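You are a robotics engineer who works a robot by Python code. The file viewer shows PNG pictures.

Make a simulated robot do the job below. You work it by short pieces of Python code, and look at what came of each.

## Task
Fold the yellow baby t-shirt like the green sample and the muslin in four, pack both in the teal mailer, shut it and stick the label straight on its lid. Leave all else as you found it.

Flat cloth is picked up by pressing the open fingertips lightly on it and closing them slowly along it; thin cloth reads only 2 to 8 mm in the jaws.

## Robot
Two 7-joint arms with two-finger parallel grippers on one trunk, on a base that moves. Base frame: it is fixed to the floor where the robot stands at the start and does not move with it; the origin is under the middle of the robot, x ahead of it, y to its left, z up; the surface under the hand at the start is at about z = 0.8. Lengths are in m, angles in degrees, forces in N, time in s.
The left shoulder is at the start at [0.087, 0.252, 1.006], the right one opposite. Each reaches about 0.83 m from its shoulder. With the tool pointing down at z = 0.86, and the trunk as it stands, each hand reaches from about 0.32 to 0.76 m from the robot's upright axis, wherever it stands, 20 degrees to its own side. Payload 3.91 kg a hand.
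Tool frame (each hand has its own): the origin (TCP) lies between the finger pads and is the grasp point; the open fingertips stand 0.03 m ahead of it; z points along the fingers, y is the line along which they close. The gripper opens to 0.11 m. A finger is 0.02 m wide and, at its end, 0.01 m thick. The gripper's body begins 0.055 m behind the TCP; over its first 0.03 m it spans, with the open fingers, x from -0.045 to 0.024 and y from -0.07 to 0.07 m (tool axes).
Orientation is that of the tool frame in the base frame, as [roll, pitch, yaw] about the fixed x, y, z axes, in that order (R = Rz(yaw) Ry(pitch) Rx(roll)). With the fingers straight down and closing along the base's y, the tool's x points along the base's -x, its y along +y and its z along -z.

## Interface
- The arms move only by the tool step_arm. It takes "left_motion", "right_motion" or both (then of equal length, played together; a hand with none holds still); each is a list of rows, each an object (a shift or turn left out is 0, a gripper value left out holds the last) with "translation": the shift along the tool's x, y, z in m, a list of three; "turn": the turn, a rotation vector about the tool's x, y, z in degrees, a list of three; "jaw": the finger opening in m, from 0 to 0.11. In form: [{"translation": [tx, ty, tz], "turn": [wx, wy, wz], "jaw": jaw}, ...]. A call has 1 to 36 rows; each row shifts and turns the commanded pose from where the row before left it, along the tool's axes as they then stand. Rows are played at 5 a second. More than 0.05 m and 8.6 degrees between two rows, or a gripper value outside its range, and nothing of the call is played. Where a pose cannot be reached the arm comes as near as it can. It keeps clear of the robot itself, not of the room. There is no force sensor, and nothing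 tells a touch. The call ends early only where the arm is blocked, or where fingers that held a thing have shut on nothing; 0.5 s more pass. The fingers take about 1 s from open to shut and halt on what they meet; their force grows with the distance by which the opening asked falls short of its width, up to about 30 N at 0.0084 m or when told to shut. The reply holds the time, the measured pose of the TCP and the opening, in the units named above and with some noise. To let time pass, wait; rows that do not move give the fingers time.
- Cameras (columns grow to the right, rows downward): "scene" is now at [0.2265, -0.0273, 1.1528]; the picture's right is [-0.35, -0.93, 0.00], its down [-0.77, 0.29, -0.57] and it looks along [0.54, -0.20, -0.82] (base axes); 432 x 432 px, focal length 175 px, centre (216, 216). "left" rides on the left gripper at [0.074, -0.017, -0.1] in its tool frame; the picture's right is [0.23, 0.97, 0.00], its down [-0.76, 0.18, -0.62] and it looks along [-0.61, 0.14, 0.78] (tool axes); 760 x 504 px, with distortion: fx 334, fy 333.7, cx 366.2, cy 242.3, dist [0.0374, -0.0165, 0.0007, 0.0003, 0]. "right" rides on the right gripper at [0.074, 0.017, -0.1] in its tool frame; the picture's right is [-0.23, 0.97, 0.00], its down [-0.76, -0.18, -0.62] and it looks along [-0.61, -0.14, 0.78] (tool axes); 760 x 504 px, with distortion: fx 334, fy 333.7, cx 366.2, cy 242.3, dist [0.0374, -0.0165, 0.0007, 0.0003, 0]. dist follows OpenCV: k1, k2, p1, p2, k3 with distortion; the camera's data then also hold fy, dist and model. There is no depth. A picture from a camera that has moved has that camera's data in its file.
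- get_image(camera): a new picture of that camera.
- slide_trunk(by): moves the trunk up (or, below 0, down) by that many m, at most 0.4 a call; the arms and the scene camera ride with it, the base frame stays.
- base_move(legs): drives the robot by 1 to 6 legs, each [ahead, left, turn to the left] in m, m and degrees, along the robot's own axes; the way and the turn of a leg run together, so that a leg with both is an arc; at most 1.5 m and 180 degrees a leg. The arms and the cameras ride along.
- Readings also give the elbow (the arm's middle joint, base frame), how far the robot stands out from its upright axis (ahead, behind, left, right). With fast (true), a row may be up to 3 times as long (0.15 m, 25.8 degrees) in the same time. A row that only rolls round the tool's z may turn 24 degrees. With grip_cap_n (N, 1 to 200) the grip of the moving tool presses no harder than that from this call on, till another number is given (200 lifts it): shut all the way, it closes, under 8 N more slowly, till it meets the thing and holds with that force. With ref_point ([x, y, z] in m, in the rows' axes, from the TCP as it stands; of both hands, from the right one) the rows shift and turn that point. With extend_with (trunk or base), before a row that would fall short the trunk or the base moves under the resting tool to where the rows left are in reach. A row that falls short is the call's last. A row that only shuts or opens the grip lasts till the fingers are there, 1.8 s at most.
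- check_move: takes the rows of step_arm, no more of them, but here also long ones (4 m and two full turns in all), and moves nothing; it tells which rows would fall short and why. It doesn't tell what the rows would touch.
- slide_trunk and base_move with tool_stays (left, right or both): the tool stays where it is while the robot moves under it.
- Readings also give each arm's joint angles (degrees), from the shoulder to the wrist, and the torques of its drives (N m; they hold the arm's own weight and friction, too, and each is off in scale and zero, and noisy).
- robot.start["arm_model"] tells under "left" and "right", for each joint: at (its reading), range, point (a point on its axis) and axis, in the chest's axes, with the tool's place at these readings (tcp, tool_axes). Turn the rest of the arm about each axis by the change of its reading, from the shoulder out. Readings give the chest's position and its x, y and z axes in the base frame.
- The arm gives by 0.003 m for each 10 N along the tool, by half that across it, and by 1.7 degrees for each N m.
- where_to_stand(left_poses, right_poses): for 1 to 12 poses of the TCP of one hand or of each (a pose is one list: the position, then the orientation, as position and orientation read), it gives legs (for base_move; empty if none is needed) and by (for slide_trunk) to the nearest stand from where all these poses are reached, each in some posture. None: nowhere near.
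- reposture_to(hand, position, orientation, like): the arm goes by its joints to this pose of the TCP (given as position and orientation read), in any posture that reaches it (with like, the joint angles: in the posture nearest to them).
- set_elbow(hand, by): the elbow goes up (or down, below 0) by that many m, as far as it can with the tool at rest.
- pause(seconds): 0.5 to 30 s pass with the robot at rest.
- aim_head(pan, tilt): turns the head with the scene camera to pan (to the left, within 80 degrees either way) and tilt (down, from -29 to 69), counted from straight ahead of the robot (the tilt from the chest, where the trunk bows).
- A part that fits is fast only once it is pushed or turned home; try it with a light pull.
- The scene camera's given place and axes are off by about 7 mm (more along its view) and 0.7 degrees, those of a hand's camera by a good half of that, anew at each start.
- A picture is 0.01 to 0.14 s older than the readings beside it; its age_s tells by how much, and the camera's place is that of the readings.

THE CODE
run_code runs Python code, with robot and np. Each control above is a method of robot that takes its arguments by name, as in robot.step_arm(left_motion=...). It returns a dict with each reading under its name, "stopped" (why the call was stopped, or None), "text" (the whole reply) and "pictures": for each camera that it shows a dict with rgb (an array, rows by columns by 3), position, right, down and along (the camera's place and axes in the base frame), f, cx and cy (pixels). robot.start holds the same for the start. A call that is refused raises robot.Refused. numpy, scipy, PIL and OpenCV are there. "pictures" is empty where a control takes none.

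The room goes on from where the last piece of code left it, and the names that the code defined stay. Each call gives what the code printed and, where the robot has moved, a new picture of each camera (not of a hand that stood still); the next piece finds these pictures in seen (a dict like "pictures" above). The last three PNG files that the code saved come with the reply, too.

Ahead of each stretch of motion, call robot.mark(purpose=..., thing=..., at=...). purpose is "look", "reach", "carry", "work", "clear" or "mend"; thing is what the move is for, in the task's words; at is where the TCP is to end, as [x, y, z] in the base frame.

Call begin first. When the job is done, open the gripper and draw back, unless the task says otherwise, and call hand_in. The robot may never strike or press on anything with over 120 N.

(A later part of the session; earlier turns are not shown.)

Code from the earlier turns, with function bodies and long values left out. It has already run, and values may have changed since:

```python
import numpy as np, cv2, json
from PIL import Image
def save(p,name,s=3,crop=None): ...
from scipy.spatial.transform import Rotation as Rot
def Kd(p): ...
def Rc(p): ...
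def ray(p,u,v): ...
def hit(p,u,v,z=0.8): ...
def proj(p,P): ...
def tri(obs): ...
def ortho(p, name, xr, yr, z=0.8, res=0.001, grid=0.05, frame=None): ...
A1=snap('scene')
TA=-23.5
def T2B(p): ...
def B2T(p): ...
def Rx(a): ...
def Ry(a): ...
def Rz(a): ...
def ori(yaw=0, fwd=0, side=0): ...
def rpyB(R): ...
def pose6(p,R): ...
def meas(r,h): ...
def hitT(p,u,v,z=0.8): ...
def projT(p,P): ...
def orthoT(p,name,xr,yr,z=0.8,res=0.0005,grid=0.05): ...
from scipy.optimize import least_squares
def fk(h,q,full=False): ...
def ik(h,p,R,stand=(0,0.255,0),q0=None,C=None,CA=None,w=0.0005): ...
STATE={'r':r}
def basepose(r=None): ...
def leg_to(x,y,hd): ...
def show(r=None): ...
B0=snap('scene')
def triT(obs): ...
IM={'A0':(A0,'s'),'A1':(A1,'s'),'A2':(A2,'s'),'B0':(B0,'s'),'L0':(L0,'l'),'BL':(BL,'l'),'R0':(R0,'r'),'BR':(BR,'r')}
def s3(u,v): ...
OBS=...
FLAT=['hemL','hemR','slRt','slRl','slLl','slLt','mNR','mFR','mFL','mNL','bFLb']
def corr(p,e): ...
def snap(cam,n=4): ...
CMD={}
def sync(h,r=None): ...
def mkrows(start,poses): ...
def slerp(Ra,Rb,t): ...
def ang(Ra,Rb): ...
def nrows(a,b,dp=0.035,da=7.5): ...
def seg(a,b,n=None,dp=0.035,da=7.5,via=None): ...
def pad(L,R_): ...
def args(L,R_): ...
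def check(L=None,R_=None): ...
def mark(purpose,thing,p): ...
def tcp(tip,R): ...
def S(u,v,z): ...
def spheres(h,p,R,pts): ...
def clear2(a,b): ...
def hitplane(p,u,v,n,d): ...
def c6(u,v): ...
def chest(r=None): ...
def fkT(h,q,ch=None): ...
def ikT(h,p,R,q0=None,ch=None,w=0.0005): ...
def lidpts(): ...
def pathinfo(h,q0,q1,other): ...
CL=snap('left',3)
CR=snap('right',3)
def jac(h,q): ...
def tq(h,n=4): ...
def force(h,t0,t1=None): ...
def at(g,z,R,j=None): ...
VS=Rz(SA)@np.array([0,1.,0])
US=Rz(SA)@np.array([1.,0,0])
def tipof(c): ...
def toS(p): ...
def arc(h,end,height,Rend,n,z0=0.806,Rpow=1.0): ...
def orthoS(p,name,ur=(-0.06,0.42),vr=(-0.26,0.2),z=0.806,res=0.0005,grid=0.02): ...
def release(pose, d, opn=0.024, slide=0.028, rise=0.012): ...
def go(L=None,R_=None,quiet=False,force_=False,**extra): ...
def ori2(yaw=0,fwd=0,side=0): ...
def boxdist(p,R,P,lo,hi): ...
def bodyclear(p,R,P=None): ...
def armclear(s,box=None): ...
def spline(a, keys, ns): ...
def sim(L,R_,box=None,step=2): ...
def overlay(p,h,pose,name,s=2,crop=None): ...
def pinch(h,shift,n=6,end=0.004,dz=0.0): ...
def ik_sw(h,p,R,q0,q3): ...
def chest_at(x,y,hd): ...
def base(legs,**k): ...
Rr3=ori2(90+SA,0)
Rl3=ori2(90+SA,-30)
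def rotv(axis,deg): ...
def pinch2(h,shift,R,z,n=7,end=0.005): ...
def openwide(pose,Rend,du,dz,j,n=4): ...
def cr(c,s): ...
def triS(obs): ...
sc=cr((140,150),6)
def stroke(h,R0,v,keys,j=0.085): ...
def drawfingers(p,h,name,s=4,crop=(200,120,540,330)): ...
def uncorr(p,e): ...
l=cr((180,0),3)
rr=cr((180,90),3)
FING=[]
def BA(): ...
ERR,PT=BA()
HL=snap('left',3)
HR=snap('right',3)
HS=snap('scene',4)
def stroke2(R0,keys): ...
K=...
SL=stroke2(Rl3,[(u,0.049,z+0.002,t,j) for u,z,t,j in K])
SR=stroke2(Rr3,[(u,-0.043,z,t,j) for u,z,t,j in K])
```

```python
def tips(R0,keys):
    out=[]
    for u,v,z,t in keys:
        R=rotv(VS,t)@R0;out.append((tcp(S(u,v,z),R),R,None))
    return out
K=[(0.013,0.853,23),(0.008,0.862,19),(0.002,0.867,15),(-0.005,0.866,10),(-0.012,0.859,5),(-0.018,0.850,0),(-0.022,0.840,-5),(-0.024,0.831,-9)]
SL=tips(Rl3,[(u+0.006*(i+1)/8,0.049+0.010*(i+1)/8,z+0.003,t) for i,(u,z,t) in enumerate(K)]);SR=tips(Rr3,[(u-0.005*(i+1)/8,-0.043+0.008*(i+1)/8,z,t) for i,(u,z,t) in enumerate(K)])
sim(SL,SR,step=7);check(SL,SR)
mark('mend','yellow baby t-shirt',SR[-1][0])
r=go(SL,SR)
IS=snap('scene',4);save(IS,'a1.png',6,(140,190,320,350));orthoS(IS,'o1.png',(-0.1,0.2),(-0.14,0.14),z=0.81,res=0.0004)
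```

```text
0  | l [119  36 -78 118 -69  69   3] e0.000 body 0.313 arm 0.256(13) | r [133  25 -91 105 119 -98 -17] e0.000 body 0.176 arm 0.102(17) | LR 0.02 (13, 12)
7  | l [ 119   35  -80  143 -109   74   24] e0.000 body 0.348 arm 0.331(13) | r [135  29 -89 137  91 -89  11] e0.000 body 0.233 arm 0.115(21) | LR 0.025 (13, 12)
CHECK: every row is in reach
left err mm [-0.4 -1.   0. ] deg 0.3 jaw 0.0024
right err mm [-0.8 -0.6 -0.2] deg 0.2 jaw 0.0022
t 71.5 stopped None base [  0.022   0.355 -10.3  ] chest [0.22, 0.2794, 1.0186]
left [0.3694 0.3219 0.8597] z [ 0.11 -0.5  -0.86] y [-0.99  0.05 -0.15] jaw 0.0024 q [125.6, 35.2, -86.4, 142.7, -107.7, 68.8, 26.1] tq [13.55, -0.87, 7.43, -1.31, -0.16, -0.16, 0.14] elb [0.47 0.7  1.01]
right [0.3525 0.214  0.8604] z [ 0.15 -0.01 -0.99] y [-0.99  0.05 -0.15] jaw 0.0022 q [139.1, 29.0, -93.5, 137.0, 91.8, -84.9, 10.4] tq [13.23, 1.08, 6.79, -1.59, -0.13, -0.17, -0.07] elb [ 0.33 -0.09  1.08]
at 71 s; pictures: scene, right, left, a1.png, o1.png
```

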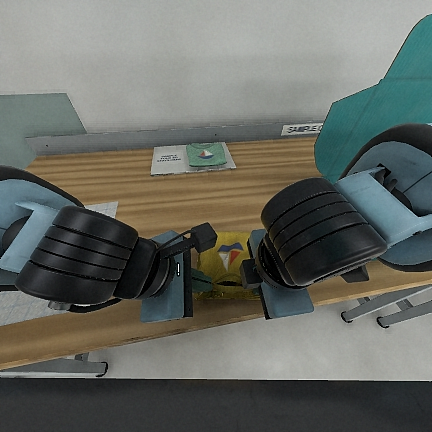

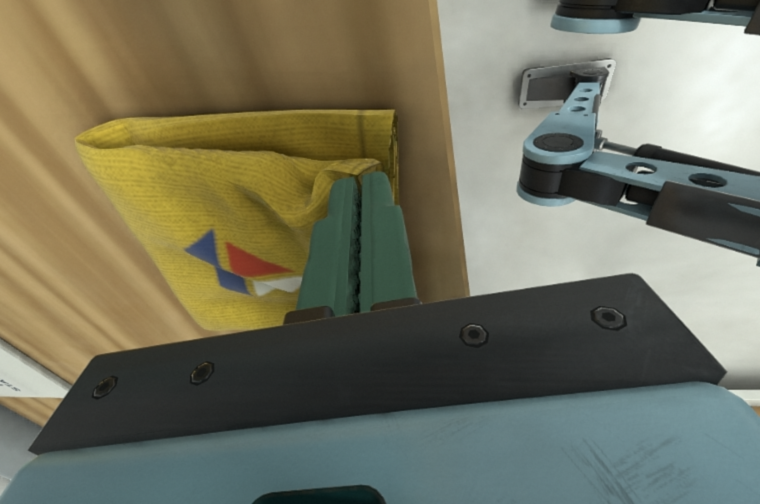

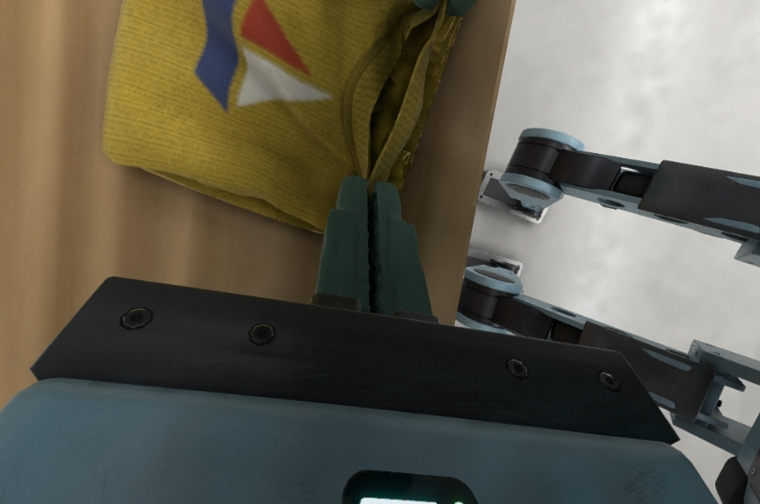

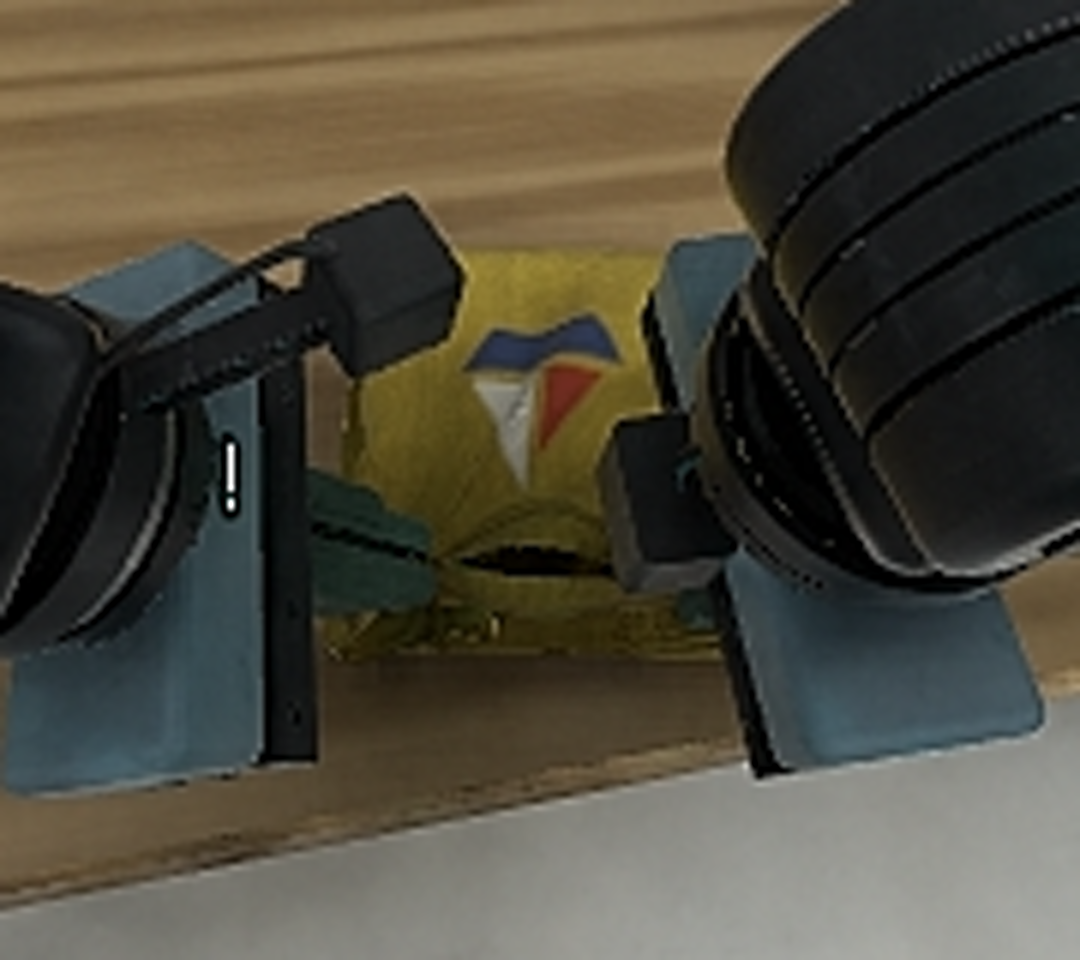

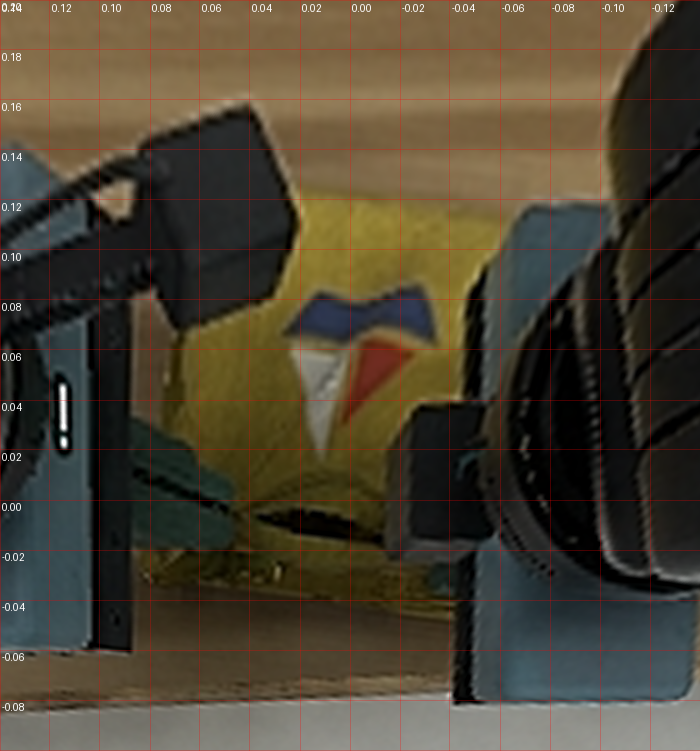

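```python
tl=toS(tipof(CMD['left']));tr=toS(tipof(CMD['right']))
K=[(0.001,0.000,-4,0.018),(0.000,0.002,2,0.032),(-0.008,0.005,8,0.036),(-0.016,0.012,12,0.036),(-0.018,0.032,12,0.036),(-0.010,0.060,10,0.036)]
SL=stroke2(Rl3,[(tl[0]+du,tl[1],tl[2]+dz,t,j) for du,dz,t,j in K]);SR=stroke2(Rr3,[(tr[0]+du,tr[1],tr[2]+dz,t,j) for du,dz,t,j in K])
mark('clear','yellow baby t-shirt',SR[-1][0])
r=go(SL,SR)
IS=snap('scene',4);save(IS,'a1.png',6,(140,190,320,350));orthoS(IS,'o1.png',(-0.1,0.2),(-0.14,0.14),z=0.815,res=0.0004)
```

```text
left err mm [-0.2 -0.3  0.1] deg 0.2 jaw 0.036
right err mm [-0.7 -1.7 -0.4] deg 0.2 jaw 0.0358
t 73.2 stopped None base [  0.022   0.355 -10.3  ] chest [0.2201, 0.2794, 1.0178]
left [0.3505 0.3235 0.9228] z [-0.18 -0.49 -0.85] y [-0.98  0.05  0.18] jaw 0.036 q [129.1, 36.5, -76.6, 135.2, -77.1, 67.3, 20.4] tq [15.08, -1.0, 8.16, -2.51, 0.18, -0.36, 0.2] elb [0.46 0.71 1.03]
right [0.3347 0.2137 0.9233] z [-0.18  0.01 -0.98] y [-0.98  0.05  0.18] jaw 0.0358 q [141.6, 29.4, -85.7, 126.1, 118.7, -91.4, 0.3] tq [14.32, 0.04, 7.06, -2.33, 0.25, -0.12, -0.01] elb [ 0.33 -0.09  1.09]
at 73 s; pictures: scene, right, left, a1.png, o1.png
```

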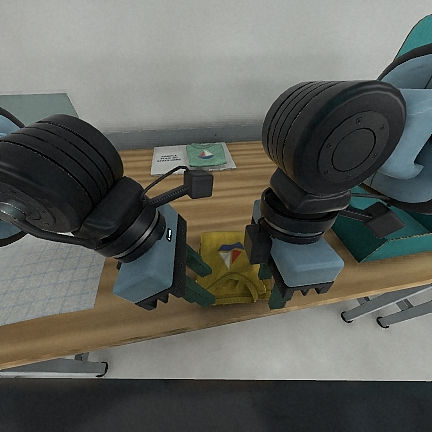

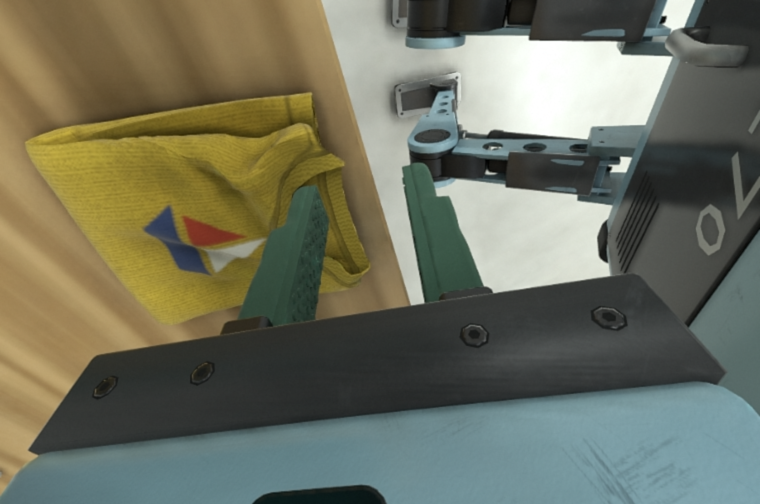

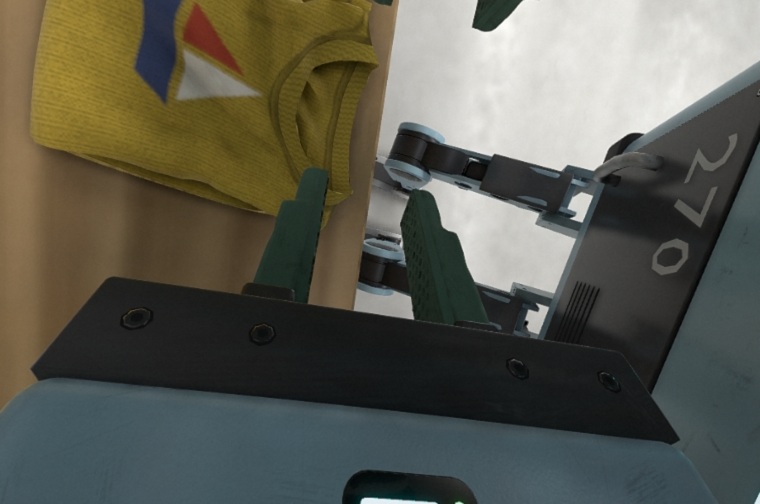

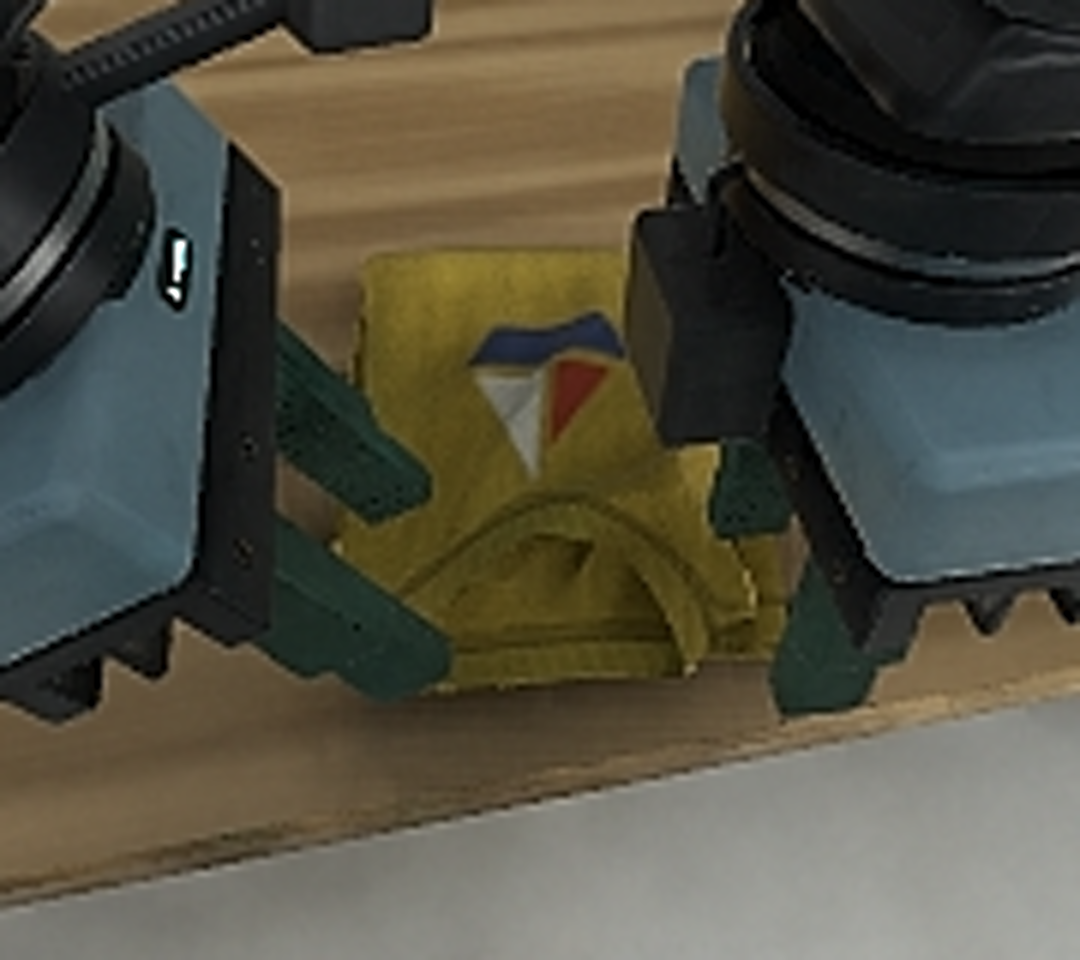

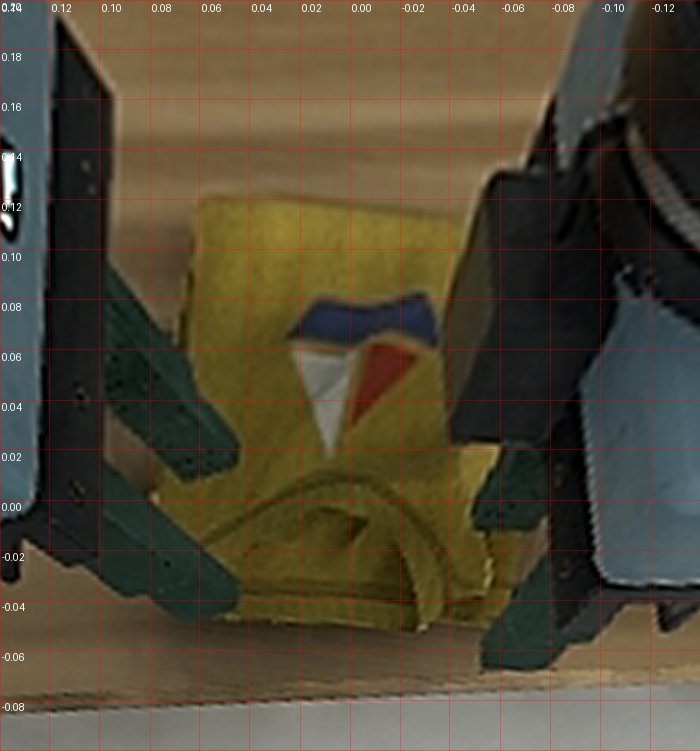

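```python
JL=snap('left',2);JR=snap('right',2)
save(JR,'a1.png',3,(370,0,760,300));
b=basepose()
def rel(P): return (Rz(b[2]).T@(np.array(P)-[b[0],b[1],0])).round(3)
for z in (0.0,0.1,0.2,0.3):
    print(z,[rel(hitT(JR,*uv,z))[:2] for uv in ((396,88),(458,74),(400,116),(433,138),(433,15),(393,10),(650,0),(605,250))],[rel(hitT(JL,*uv,z))[:2] for uv in ((420,133),(385,247))])
print(STATE['r']['stands out'])
B0c=corr(B0,ERR['s']);A1c=corr(A1,ERR['s'])
for z in (0.8,0.9,0.95,1.0): print(z,[hitT(A1c,*s3(*uv),z)[:2].round(2) for uv in ((235,392),(430,365),(530,405),(310,440))])
orthoS(JR,'o1.png',(-0.1,0.2),(-0.14,0.14),z=0.815,res=0.0004)
```

```text
0.0 [array([0.103, 0.082]), array([-0.082,  0.07 ]), array([0.094, 0.163]), array([-0.012,  0.247]), array([-0.002, -0.08 ]), array([ 0.104, -0.101]), array([-0.629, -0.045]), array([-0.828,  0.896])] [array([-0.047, -0.259]), array([-0.061,  0.129])]
0.1 [array([0.127, 0.059]), array([-0.04 ,  0.048]), array([0.119, 0.132]), array([0.023, 0.208]), array([ 0.031, -0.087]), array([ 0.127, -0.107]), array([-0.534, -0.056]), array([-0.713,  0.793])] [array([-0.007, -0.232]), array([-0.02 ,  0.118])]
0.2 [array([0.15 , 0.036]), array([0.001, 0.026]), array([0.143, 0.101]), array([0.057, 0.169]), array([ 0.065, -0.094]), array([ 0.15 , -0.112]), array([-0.439, -0.067]), array([-0.599,  0.69 ])] [array([ 0.033, -0.206]), array([0.022, 0.107])]
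0.3 [array([0.173, 0.013]), array([0.043, 0.004]), array([0.167, 0.07 ]), array([0.092, 0.129]), array([ 0.099, -0.101]), array([ 0.173, -0.117]), array([-0.344, -0.077]), array([-0.484,  0.587])] [array([ 0.073, -0.18 ]), array([0.063, 0.096])]
[0.45, 0.32, 0.49, 0.45]
0.8 [array([0.37, 1.96]), array([0.9 , 1.96]), array([0.91, 1.38]), array([0.41, 1.44])]
0.9 [array([0.33, 1.47]), array([0.71, 1.47]), array([0.72, 1.04]), array([0.36, 1.09])]
0.95 [array([0.3 , 1.22]), array([0.62, 1.22]), array([0.62, 0.87]), array([0.33, 0.91])]
1.0 [array([0.28, 0.98]), array([0.52, 0.98]), array([0.53, 0.71]), array([0.3 , 0.73])]
at 73 s; pictures: a1.png, o1.png
```

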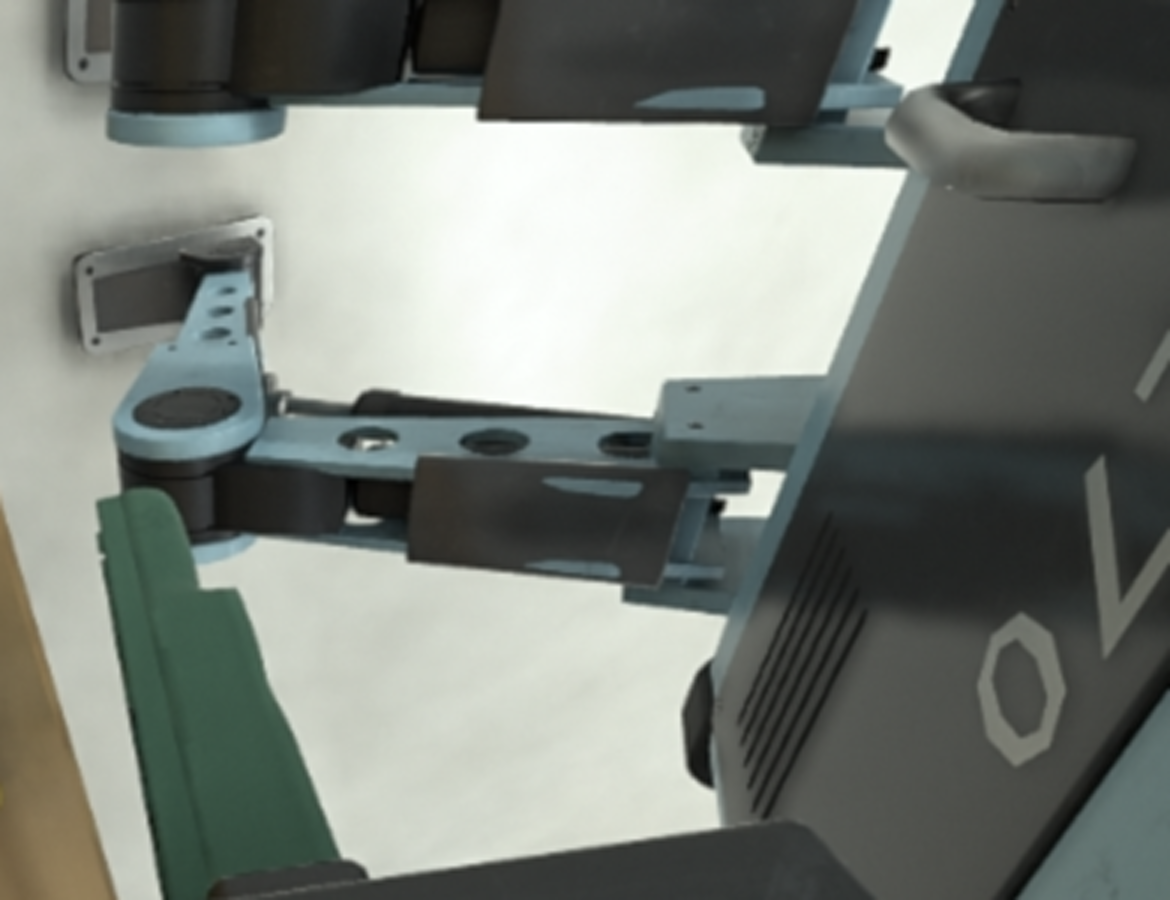

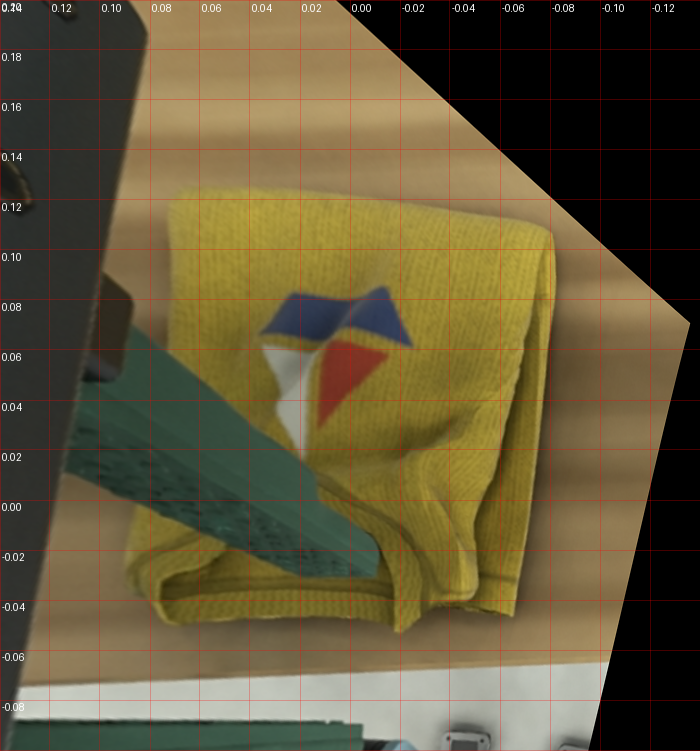

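```python
MO=np.array([0.3805,0.5207,0]);MA=2.7
def Mu(a,b,z): return MO+Rz(MA)@np.array([a,b,z])
def toM(p): return Rz(MA).T@(np.array(p)-MO)
AM_=Rz(MA)@np.array([1.,0,0]);BM_=Rz(MA)@np.array([0,1.,0])
cfg=[('start',(Mu(0.286,0.283,0.803),ori2(MA,8)),(Mu(0.014,0.283,0.803),ori2(MA,0))),
('end',(Mu(0.286,0.02,0.815),ori2(MA,12,25)),(Mu(0.014,0.02,0.815),ori2(MA,0,35))),
('rel',(Mu(0.286,-0.02,0.84),ori2(MA,12,25)),(Mu(0.014,-0.02,0.84),ori2(MA,0,35))),
('2start',(Mu(0.28,0.135,0.81),ori2(90+MA,-30)),(Mu(0.286,0.02,0.803),ori2(MA,0))),
('2end',(Mu(0.02,0.135,0.82),rotv(BM_,-20)@ori2(90+MA,-30)),(Mu(0.014,0.02,0.815),ori2(MA,25)))]
for stand in ((0.0,0.66,-10),(0.01,0.68,-18),(0.02,0.66,-14)):
    ch=chest_at(*stand);print(stand)
    for nm,(tl,Rl),(tr,Rr) in cfg:
        q,e,a,pr_=ikT('right',tcp(tr,Rr),Rr,q0=[135,10,-95,90,95,-85,60],ch=ch,w=0.002);sR=spheres('right',*fkT('right',q,ch))
        ql,el,a,pl_=ikT('left',tcp(tl,Rl),Rl,q0=[130,10,-90,80,-85,85,-80],ch=ch,w=0.002);sL=spheres('left',*fkT('left',ql,ch))
        print('  ',nm,'R',q.round(),round(e,3),'L',ql.round(),round(el,3),pl_[3].round(2),'LR',float(clear2(sL,sR)[0]))
```

```text
(0.0, 0.66, -10)
   start R [134. -22. -94.  80.  99. -85.  89.] 0.0 L [ 131.   43.  -96.   88.  -93.   84. -122.] 0.0 [0.42 1.05 1.03] LR 0.079
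   end R [121.  45. -87. 123. 104. -60.  61.] 0.0 L [ 126.  -22.  -91.   19. -114.  100. -132.] 0.01 [0.39 0.69 1.01] LR 0.062
   rel R [123.  51. -85. 123. 110. -64.  55.] 0.0 L [ 129.  -22.  -90.   24. -112.   99. -129.] 0.026 [0.39 0.69 1.02] LR 0.063
   2start R [128. -17. -95.  14.  96. -91.  19.] 0.0 L [122.  35. -85.  78. -76.  68. -37.] 0.0 [0.44 1.01 0.99] LR 0.023
   2end R [133.  25. -95. 136.  69. -88. 100.] 0.0 L [ 106.   40.  -71.  143. -118.   83.   15.] 0.015 [0.42 1.04 0.93] LR 0.019
(0.01, 0.68, -18)
   start R [129. -22. -90.  85.  93. -85.  87.] 0.015 L [ 131.   55.  -95.   99.  -94.   85. -115.] 0.0 [0.45 1.07 1.03] LR 0.099
   end R [120.  37. -85. 117. 106. -64.  55.] 0.0 L [ 131.  -10. -106.   35.  -95.  101. -120.] 0.0 [0.45 0.72 1.03] LR 0.086
   rel R [121.  43. -83. 116. 111. -68.  50.] 0.0 L [ 129.  -22.  -93.   13. -110.  102. -131.] 0.008 [0.4  0.66 1.02] LR 0.065
   2start R [127. -22. -90.  16.  91. -88.  18.] 0.012 L [122.  47. -86.  91. -78.  65. -29.] 0.0 [0.47 1.03 0.99] LR 0.028
   2end R [133.  21. -94. 133.  69. -85.  93.] 0.0 L [ 108.   42.  -71.  143. -114.   87.   20.] 0.034 [0.48 1.01 0.94] LR 0.017
(0.02, 0.66, -14)
   start R [129. -22. -90.  85.  94. -86.  91.] 0.012 L [ 131.   52.  -95.   98.  -94.   85. -117.] 0.0 [0.44 1.07 1.03] LR 0.097
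   end R [121.  41. -87. 123. 103. -61.  62.] 0.0 L [ 131.  -12. -106.   37.  -95.  101. -120.] 0.0 [0.45 0.72 1.03] LR 0.086
   rel R [123.  47. -84. 123. 110. -64.  55.] 0.0 L [ 129.  -22.  -91.   19. -112.  104. -129.] 0.008 [0.42 0.67 1.02] LR 0.071
   2start R [128. -20. -95.  17.  96. -91.  20.] 0.0 L [122.  44. -86.  90. -77.  65. -31.] 0.0 [0.47 1.03 0.99] LR 0.023
   2end R [133.  21. -94. 137.  69. -88. 100.] 0.0 L [ 109.   41.  -71.  143. -112.   86.   18.] 0.035 [0.46 1.02 0.94] LR 0.019
at 73 s; pictures: none, as the robot has not moved
```

```python
cfg=[('start',(Mu(0.286,0.283,0.803),ori2(MA,5)),(Mu(0.014,0.283,0.803),ori2(MA,-5))),
('end',(Mu(0.286,0.02,0.815),ori2(MA,22,12)),(Mu(0.014,0.02,0.815),ori2(MA,0,30))),
('rel',(Mu(0.286,-0.015,0.84),ori2(MA,22,0)),(Mu(0.014,-0.015,0.84),ori2(MA,0,30))),
('2start',(Mu(0.28,0.135,0.81),ori2(90+MA,-30)),(Mu(0.286,0.02,0.803),ori2(MA,8))),
('2end',(Mu(0.02,0.135,0.82),rotv(BM_,-8)@ori2(90+MA,-30)),(Mu(0.014,0.02,0.815),ori2(MA,20)))]
for stand in ((0.0,0.66,-8),(0.0,0.68,-8),(0.01,0.67,-5),(0.0,0.69,-13),(-0.01,0.67,-12)):
    ch=chest_at(*stand);print(stand)
    for nm,(tl,Rl),(tr,Rr) in cfg:
        q,e,a,pr_=ikT('right',tcp(tr,Rr),Rr,q0=[135,10,-95,90,95,-85,60],ch=ch,w=0.002);sR=spheres('right',*fkT('right',q,ch))
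        ql,el,a,pl_=ikT('left',tcp(tl,Rl),Rl,q0=[130,10,-90,80,-85,85,-80],ch=ch,w=0.002);sL=spheres('left',*fkT('left',ql,ch))
        print('  ',nm,'R',q.round(),round(e,3),'L',ql.round(),round(el,3),pl_[3].round(2),'LR',float(clear2(sL,sR)[0]))
```

```text
(0.0, 0.66, -8)
   start R [132. -20. -93.  78. 103. -86.  86.] 0.0 L [ 130.   38.  -95.   82.  -90.   86. -125.] 0.0 [0.42 1.04 1.03] LR 0.075
   end R [124.  46. -89. 125. 101. -63.  66.] 0.0 L [ 133.  -10. -104.   49.  -99.   86. -113.] 0.0 [0.43 0.77 1.04] LR 0.066
   rel R [127.  51. -87. 125. 107. -66.  60.] 0.0 L [ 134.   -8.  -99.   51.  -98.   80. -110.] 0.0 [0.43 0.78 1.05] LR 0.066
   2start R [130.   2. -97.  51.  93. -81.  39.] 0.0 L [122.  31. -85.  76. -76.  68. -38.] 0.0 [0.44 1.   0.99] LR 0.025
   2end R [134.  28. -95. 135.  75. -86.  98.] 0.0 L [ 111.   42.  -74.  140. -108.   75.   14.] 0.0 [0.4  1.06 0.95] LR 0.031
(0.0, 0.68, -8)
   start R [133. -16. -94.  83. 103. -85.  87.] 0.0 L [ 130.   35.  -95.   81.  -90.   86. -123.] 0.0 [0.43 1.05 1.03] LR 0.082
   end R [124.  49. -89. 125. 103. -64.  63.] 0.0 L [ 132.  -15. -104.   41.  -99.   86. -116.] 0.0 [0.41 0.76 1.03] LR 0.066
   rel R [127.  55. -87. 125. 109. -67.  57.] 0.0 L [ 133.  -13.  -99.   43.  -97.   79. -112.] 0.0 [0.42 0.78 1.05] LR 0.066
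   2start R [130.   5. -97.  53.  93. -81.  38.] 0.0 L [122.  28. -85.  74. -77.  68. -37.] 0.0 [0.44 1.01 0.99] LR 0.025
   2end R [134.  32. -95. 137.  75. -86.  95.] 0.0 L [ 109.   38.  -73.  138. -110.   77.   16.] 0.0 [0.41 1.06 0.94] LR 0.031
(0.01, 0.67, -5)
   start R [133. -14. -94.  86. 103. -85.  91.] 0.0 L [ 130.   32.  -95.   81.  -90.   86. -124.] 0.0 [0.42 1.04 1.03] LR 0.08
   end R [125.  53. -90. 130. 101. -62.  67.] 0.0 L [ 132.  -17. -104.   41.  -99.   86. -116.] 0.0 [0.41 0.76 1.04] LR 0.066
   rel R [128.  59. -88. 130. 108. -66.  61.] 0.0 L [ 134.  -15.  -99.   44.  -97.   79. -112.] 0.0 [0.42 0.77 1.05] LR 0.066
   2start R [131.  11. -97.  63.  92. -81.  44.] 0.0 L [122.  25. -84.  73. -77.  68. -38.] 0.0 [0.44 1.   0.99] LR 0.025
   2end R [134.  33. -95. 140.  75. -88. 101.] 0.0 L [ 109.   36.  -74.  138. -109.   77.   15.] 0.0 [0.41 1.06 0.94] LR 0.031
(0.0, 0.69, -13)
   start R [132. -20. -93.  79. 103. -86.  83.] 0.0 L [ 130.   43.  -95.   87.  -91.   86. -120.] 0.0 [0.44 1.06 1.03] LR 0.088
   end R [123.  43. -88. 120. 104. -65.  59.] 0.0 L [ 133.   -7. -104.   50.  -99.   87. -110.] 0.0 [0.44 0.78 1.04] LR 0.066
   rel R [125.  48. -85. 120. 110. -69.  53.] 0.0 L [ 134.   -5. -100.   52.  -98.   81. -106.] 0.0 [0.45 0.79 1.05] LR 0.066
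   2start R [129.  -5. -96.  41.  93. -82.  31.] 0.0 L [122.  36. -85.  80. -77.  66. -33.] 0.0 [0.46 1.02 0.99] LR 0.025
   2end R [134.  28. -95. 133.  75. -84.  91.] 0.0 L [ 109.   42.  -72.  141. -111.   78.   20.] 0.0 [0.44 1.06 0.94] LR 0.031
(-0.01, 0.67, -12)
   start R [129. -22. -90.  75.  98. -89.  83.] 0.003 L [ 130.   43.  -95.   84.  -90.   86. -124.] 0.0 [0.43 1.04 1.03] LR 0.081
   end R [123.  41. -87. 119. 103. -65.  61.] 0.0 L [ 133.   -5. -105.   51.  -99.   86. -111.] 0.0 [0.43 0.78 1.04] LR 0.066
   rel R [125.  46. -85. 119. 108. -69.  56.] 0.0 L [ 134.   -3.  -99.   53.  -98.   80. -108.] 0.0 [0.44 0.79 1.05] LR 0.066
   2start R [129.  -9. -96.  34.  94. -82.  29.] 0.0 L [122.  36. -85.  78. -76.  68. -37.] 0.0 [0.44 1.01 0.99] LR 0.025
   2end R [134.  25. -95. 130.  75. -84.  92.] 0.0 L [ 111.   46.  -74.  141. -108.   75.   16.] 0.0 [0.41 1.06 0.95] LR 0.031
at 73 s; pictures: none, as the robot has not moved
```

```python
mark('reach','muslin',Mu(0.014,0.283,0.88))
r=base([leg_to(0.0,0.68,-8)])
K0=snap('scene',4);save(K0,'a1.png',3)
def orthoM(p,name,ar=(-0.06,0.36),br=(-0.08,0.38),z=0.801,res=0.0005,grid=0.02): return ortho(p,name,ar,br,z,res,grid,(T2B(MO)[:2],TA+MA))
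orthoM(snap('right',2),'o1.png');orthoM(K0,'o2.png')
```

```text
t 76.7 stopped None base [-5.00e-03  6.86e-01 -7.90e+00] chest [0.3311, 0.5937, 1.0179]
left [0.3277 0.6657 0.9228] z [-0.15 -0.5  -0.85] y [-0.98  0.01  0.18] jaw 0.036 q [129.0, 36.5, -76.6, 135.3, -77.2, 67.2, 20.4] tq [14.53, -0.93, 7.73, -2.42, 0.11, -0.36, 0.16] elb [0.42 1.06 1.03]
right [0.316  0.5559 0.9234] z [-0.18  0.   -0.98] y [-0.98  0.01  0.18] jaw 0.0358 q [141.5, 29.3, -85.7, 126.1, 118.7, -91.4, 0.4] tq [13.5, 0.68, 7.07, -2.17, 0.15, 0.01, -0.03] elb [0.32 0.25 1.09]
at 77 s; pictures: scene, right, left, a1.png, o1.png, o2.png
```

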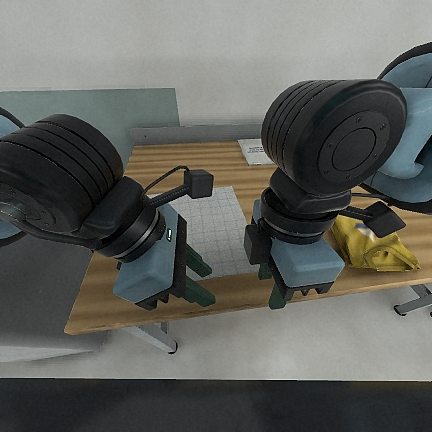

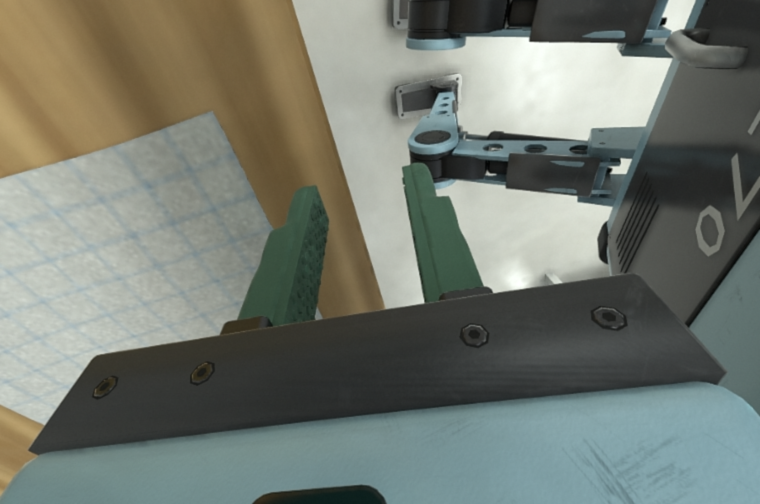

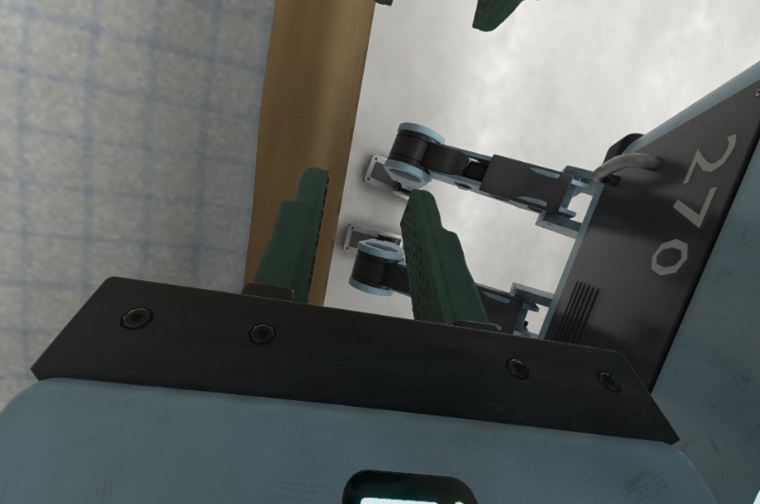

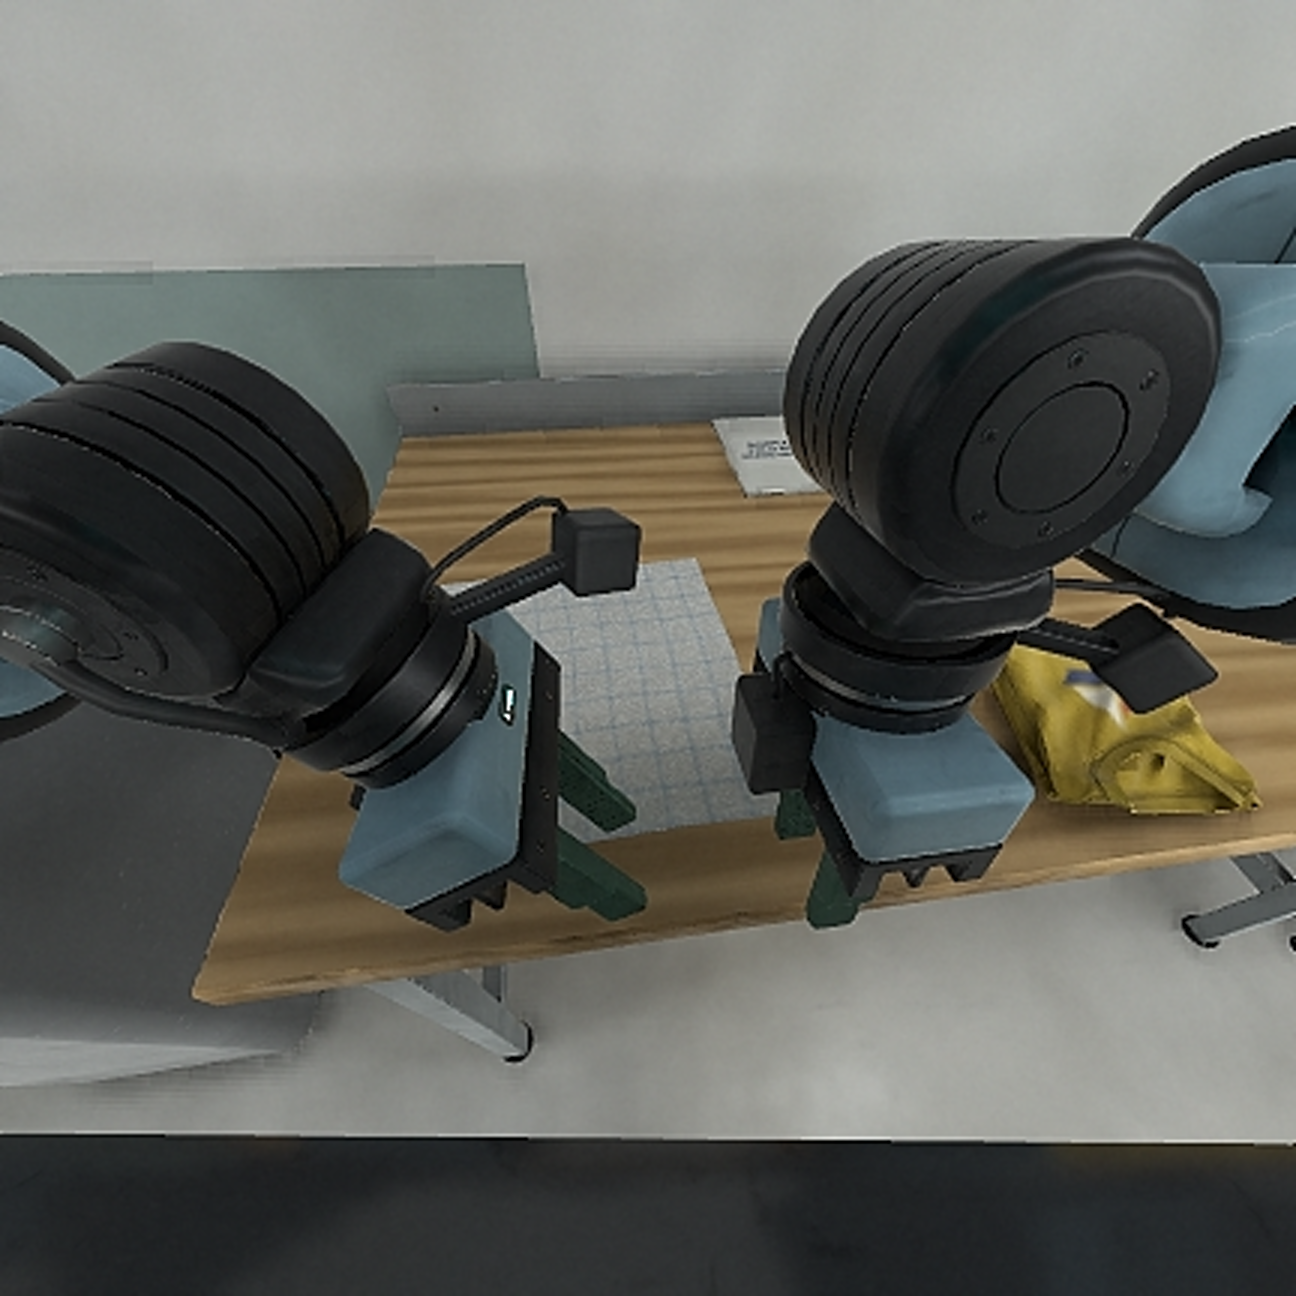

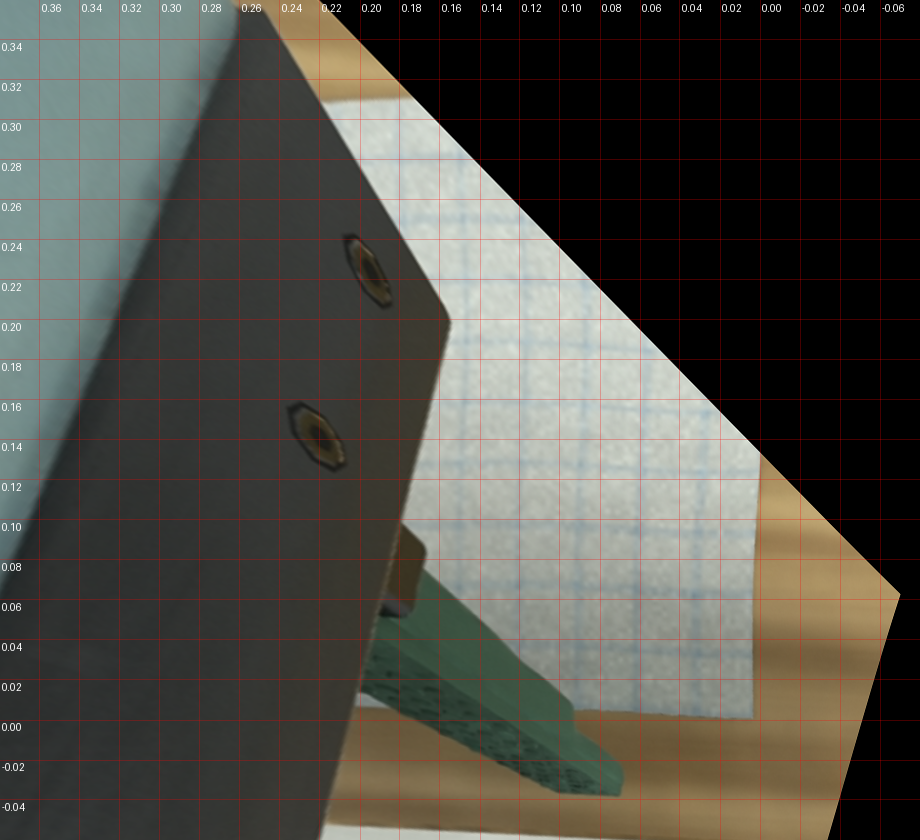

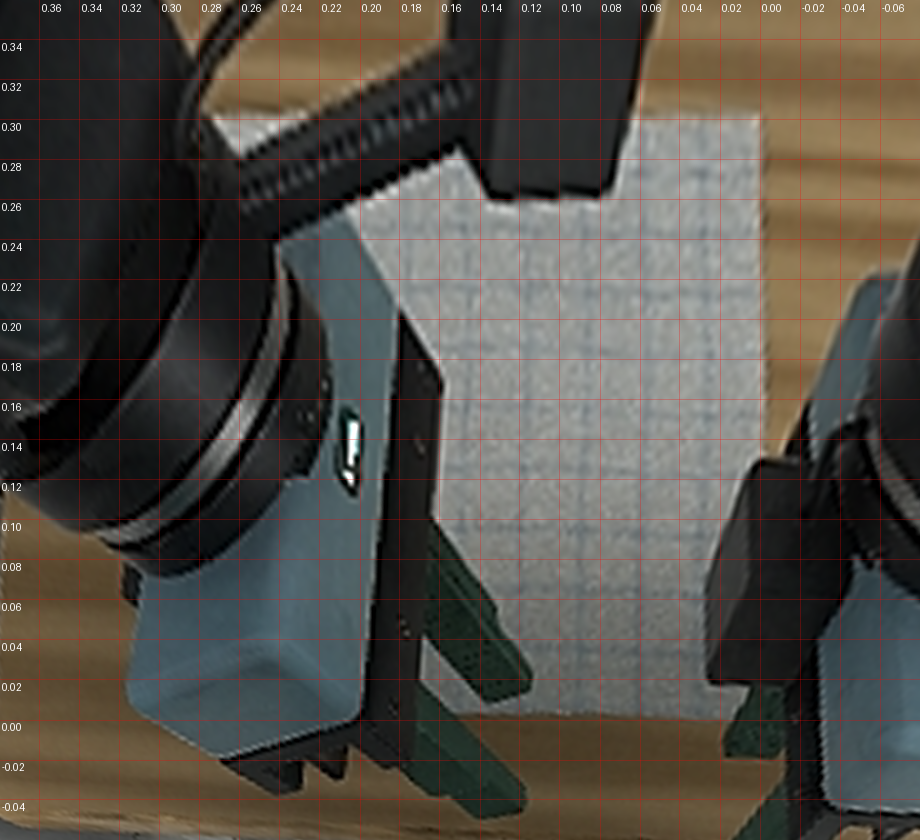

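```python
print(hitT(K0,*s3(300,1050),0.0),hitT(K0,*s3(0,1085),0.0))
RlM=ori2(MA,5);RrM=ori2(MA,-3);JM=0.026
gL=Mu(0.287,0.283,0.8);gR=Mu(0.013,0.282,0.8)
preL=at(gL,0.842,RlM,JM);preR=at(gR,0.842,RrM,JM)
PL=seg(CMD['left'],preL,14,via=[0.52,0.83,0.95]);PR=seg(CMD['right'],preR,15,via=[0.37,0.56,0.93])
sim(PL,PR);check(PL,PR)
```

```text
[0.4067966  1.23353464 0.        ] [0.42430065 1.71787838 0.        ]
0  | l [128  40 -75 131 -72  72   6] e0.000 body 0.679 arm 0.639(13) | r [142  29 -87 125 118 -91   5] e0.000 body 0.536 arm 0.297(21) | LR 0.04 (13, 15)
2  | l [127  44 -74 123 -68  82 -19] e0.000 body 0.691 arm 0.656(13) | r [144  27 -89 122 118 -89  15] e0.000 body 0.530 arm 0.301(21) | LR 0.063 (13, 15)
4  | l [127  44 -74 114 -68  91 -40] e0.000 body 0.701 arm 0.673(13) | r [145  24 -91 120 117 -87  26] e0.000 body 0.537 arm 0.309(21) | LR 0.079 (13, 15)
6  | l [127  43 -75 105 -72  97 -61] e0.000 body 0.709 arm 0.690(13) | r [146  19 -93 116 116 -84  38] e0.000 body 0.554 arm 0.322(21) | LR 0.087 (13, 15)
8  | l [128  41 -77  97 -78 100 -80] e0.000 body 0.715 arm 0.706(13) | r [147  13 -95 111 116 -82  50] e0.000 body 0.584 arm 0.343(21) | LR 0.09 (13, 15)
10  | l [128  39 -79  89 -84 100 -99] e0.000 body 0.720 arm 0.720(13) | r [148   5 -97 105 115 -79  63] e0.000 body 0.625 arm 0.376(21) | LR 0.091 (13, 15)
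12  | l [ 128   36  -82   83  -91   97 -116] e0.000 body 0.722 arm 0.733(13) | r [148  -5 -99  97 116 -77  74] e0.000 body 0.677 arm 0.421(21) | LR 0.095 (13, 12)
14  | l [ 127   34  -84   79  -94   95 -124] e0.000 body 0.722 arm 0.738(13) | r [ 148  -16 -100   85  117  -77   84] e0.000 body 0.729 arm 0.479(21) | LR 0.078 (23, 13)
CHECK: right hand would fall short: row 15 (row 15: the arm would meet the robot's body; short by 0.022 m and 4.0 degrees; the last pose is in reach with the trunk moved by 0.15 m; with extend_with the robot looks for a place from which the rows are in reach)
at 77 s; pictures: scene
```

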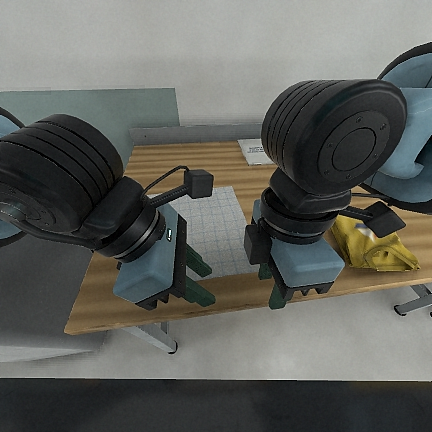

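```python
cfg={'start':((Mu(0.287,0.283,0.803),RlM),(Mu(0.013,0.282,0.803),ori2(MA,0))),
'mid1':((Mu(0.287,0.22,0.89),ori2(MA,10,5)),(Mu(0.013,0.22,0.89),ori2(MA,0,10))),
'end':((Mu(0.287,0.025,0.815),ori2(MA,22,15)),(Mu(0.013,0.025,0.815),ori2(MA,0,30))),
'rel':((Mu(0.287,-0.01,0.83),ori2(MA,22,5)),(Mu(0.013,-0.01,0.83),ori2(MA,0,30))),
'2start':((Mu(0.28,0.135,0.81),ori2(90+MA,-30)),(Mu(0.286,0.02,0.803),ori2(MA,8))),
'2end':((Mu(0.02,0.135,0.82),rotv(BM_,-12)@ori2(90+MA,-30)),(Mu(0.014,0.02,0.815),ori2(MA,20)))}
for stand,nms in (((0.0,0.70,0),('start','mid1')),((0.0,0.69,2),('start','mid1')),((0.0,0.63,-8),('end','rel','2start','2end')),((0.0,0.62,-5),('end','rel','2start','2end')),((0.0,0.60,-3),('end','rel','2start','2end'))):
    ch=chest_at(*stand);print(stand)
    for nm in nms:
        (tl,Rl),(tr,Rr)=cfg[nm]
        q,e,a,pr_=ikT('right',tcp(tr,Rr),Rr,q0=[135,10,-95,90,95,-85,60],ch=ch,w=0.002);sR=spheres('right',*fkT('right',q,ch))
        ql,el,a,pl_=ikT('left',tcp(tl,Rl),Rl,q0=[130,10,-90,80,-85,85,-80],ch=ch,w=0.002);sL=spheres('left',*fkT('left',ql,ch))
        print('  ',nm,'R',q.round(),round(e,3),'L',ql.round(),round(el,3),pl_[3].round(2),'LR',float(clear2(sL,sR)[0]))
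```

```text
(0.0, 0.7, 0)
   start R [135.  -3. -95. 100.  98. -83.  99.] 0.0 L [ 129.   19.  -94.   69.  -89.   86. -127.] 0.0 [0.41 1.03 1.03] LR 0.09
   mid1 R [141.  14. -87. 113. 106. -80.  97.] 0.0 L [ 138.    7.  -94.   61.  -89.   93. -125.] 0.0 [0.42 0.96 1.08] LR 0.091
(0.0, 0.69, 2)
   start R [135.  -3. -95. 100.  98. -83. 101.] 0.0 L [ 129.   16.  -94.   66.  -89.   86. -130.] 0.0 [0.4  1.02 1.03] LR 0.084
   mid1 R [141.  15. -87. 114. 105. -80.  98.] 0.0 L [ 138.    5.  -94.   58.  -89.   92. -127.] 0.0 [0.41 0.95 1.08] LR 0.085
(0.0, 0.63, -8)
   end R [124.  39. -88. 125.  98. -63.  72.] 0.0 L [ 134.   -4. -105.   58. -100.   88. -111.] 0.0 [0.44 0.77 1.05] LR 0.068
   rel R [125.  45. -87. 125. 103. -64.  67.] 0.0 L [ 134.   -3. -101.   57.  -99.   83. -109.] 0.0 [0.44 0.77 1.05] LR 0.069
   2start R [130.  -3. -97.  47.  93. -82.  40.] 0.0 L [122.  36. -85.  79. -75.  69. -40.] 0.0 [0.43 1.   0.99] LR 0.025
   2end R [135.  21. -95. 132.  76. -87. 101.] 0.0 L [ 111.   49.  -75.  143. -108.   74.   11.] 0.007 [0.39 1.06 0.95] LR 0.026
(0.0, 0.62, -5)
   end R [124.  42. -89. 127.  97. -62.  76.] 0.0 L [ 134.   -7. -105.   54. -100.   87. -114.] 0.0 [0.43 0.76 1.05] LR 0.068
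   rel R [126.  48. -88. 128. 102. -63.  70.] 0.0 L [ 134.   -7. -101.   54.  -98.   82. -111.] 0.0 [0.43 0.77 1.05] LR 0.069
   2start R [130.   2. -97.  53.  93. -82.  44.] 0.0 L [121.  32. -84.  75. -74.  70. -42.] 0.0 [0.42 0.99 0.99] LR 0.025
   2end R [135.  22. -95. 134.  76. -88. 104.] 0.0 L [ 111.   47.  -74.  143. -109.   73.    9.] 0.001 [0.37 1.07 0.95] LR 0.027
(0.0, 0.6, -3)
   end R [124.  41. -89. 128.  94. -61.  80.] 0.0 L [ 134.   -7. -105.   55. -100.   86. -114.] 0.0 [0.42 0.76 1.05] LR 0.068
   rel R [126.  48. -88. 129. 100. -63.  74.] 0.0 L [ 134.   -7. -101.   55.  -98.   81. -112.] 0.0 [0.42 0.76 1.05] LR 0.069
   2start R [130.   2. -97.  54.  92. -82.  46.] 0.0 L [121.  30. -84.  73. -74.  71. -45.] 0.0 [0.41 0.97 0.99] LR 0.025
   2end R [135.  20. -95. 133.  76. -89. 107.] 0.0 L [ 112.   50.  -76.  143. -107.   71.    6.] 0.0 [0.35 1.07 0.96] LR 0.027
at 77 s; pictures: none, as the robot has not moved
```

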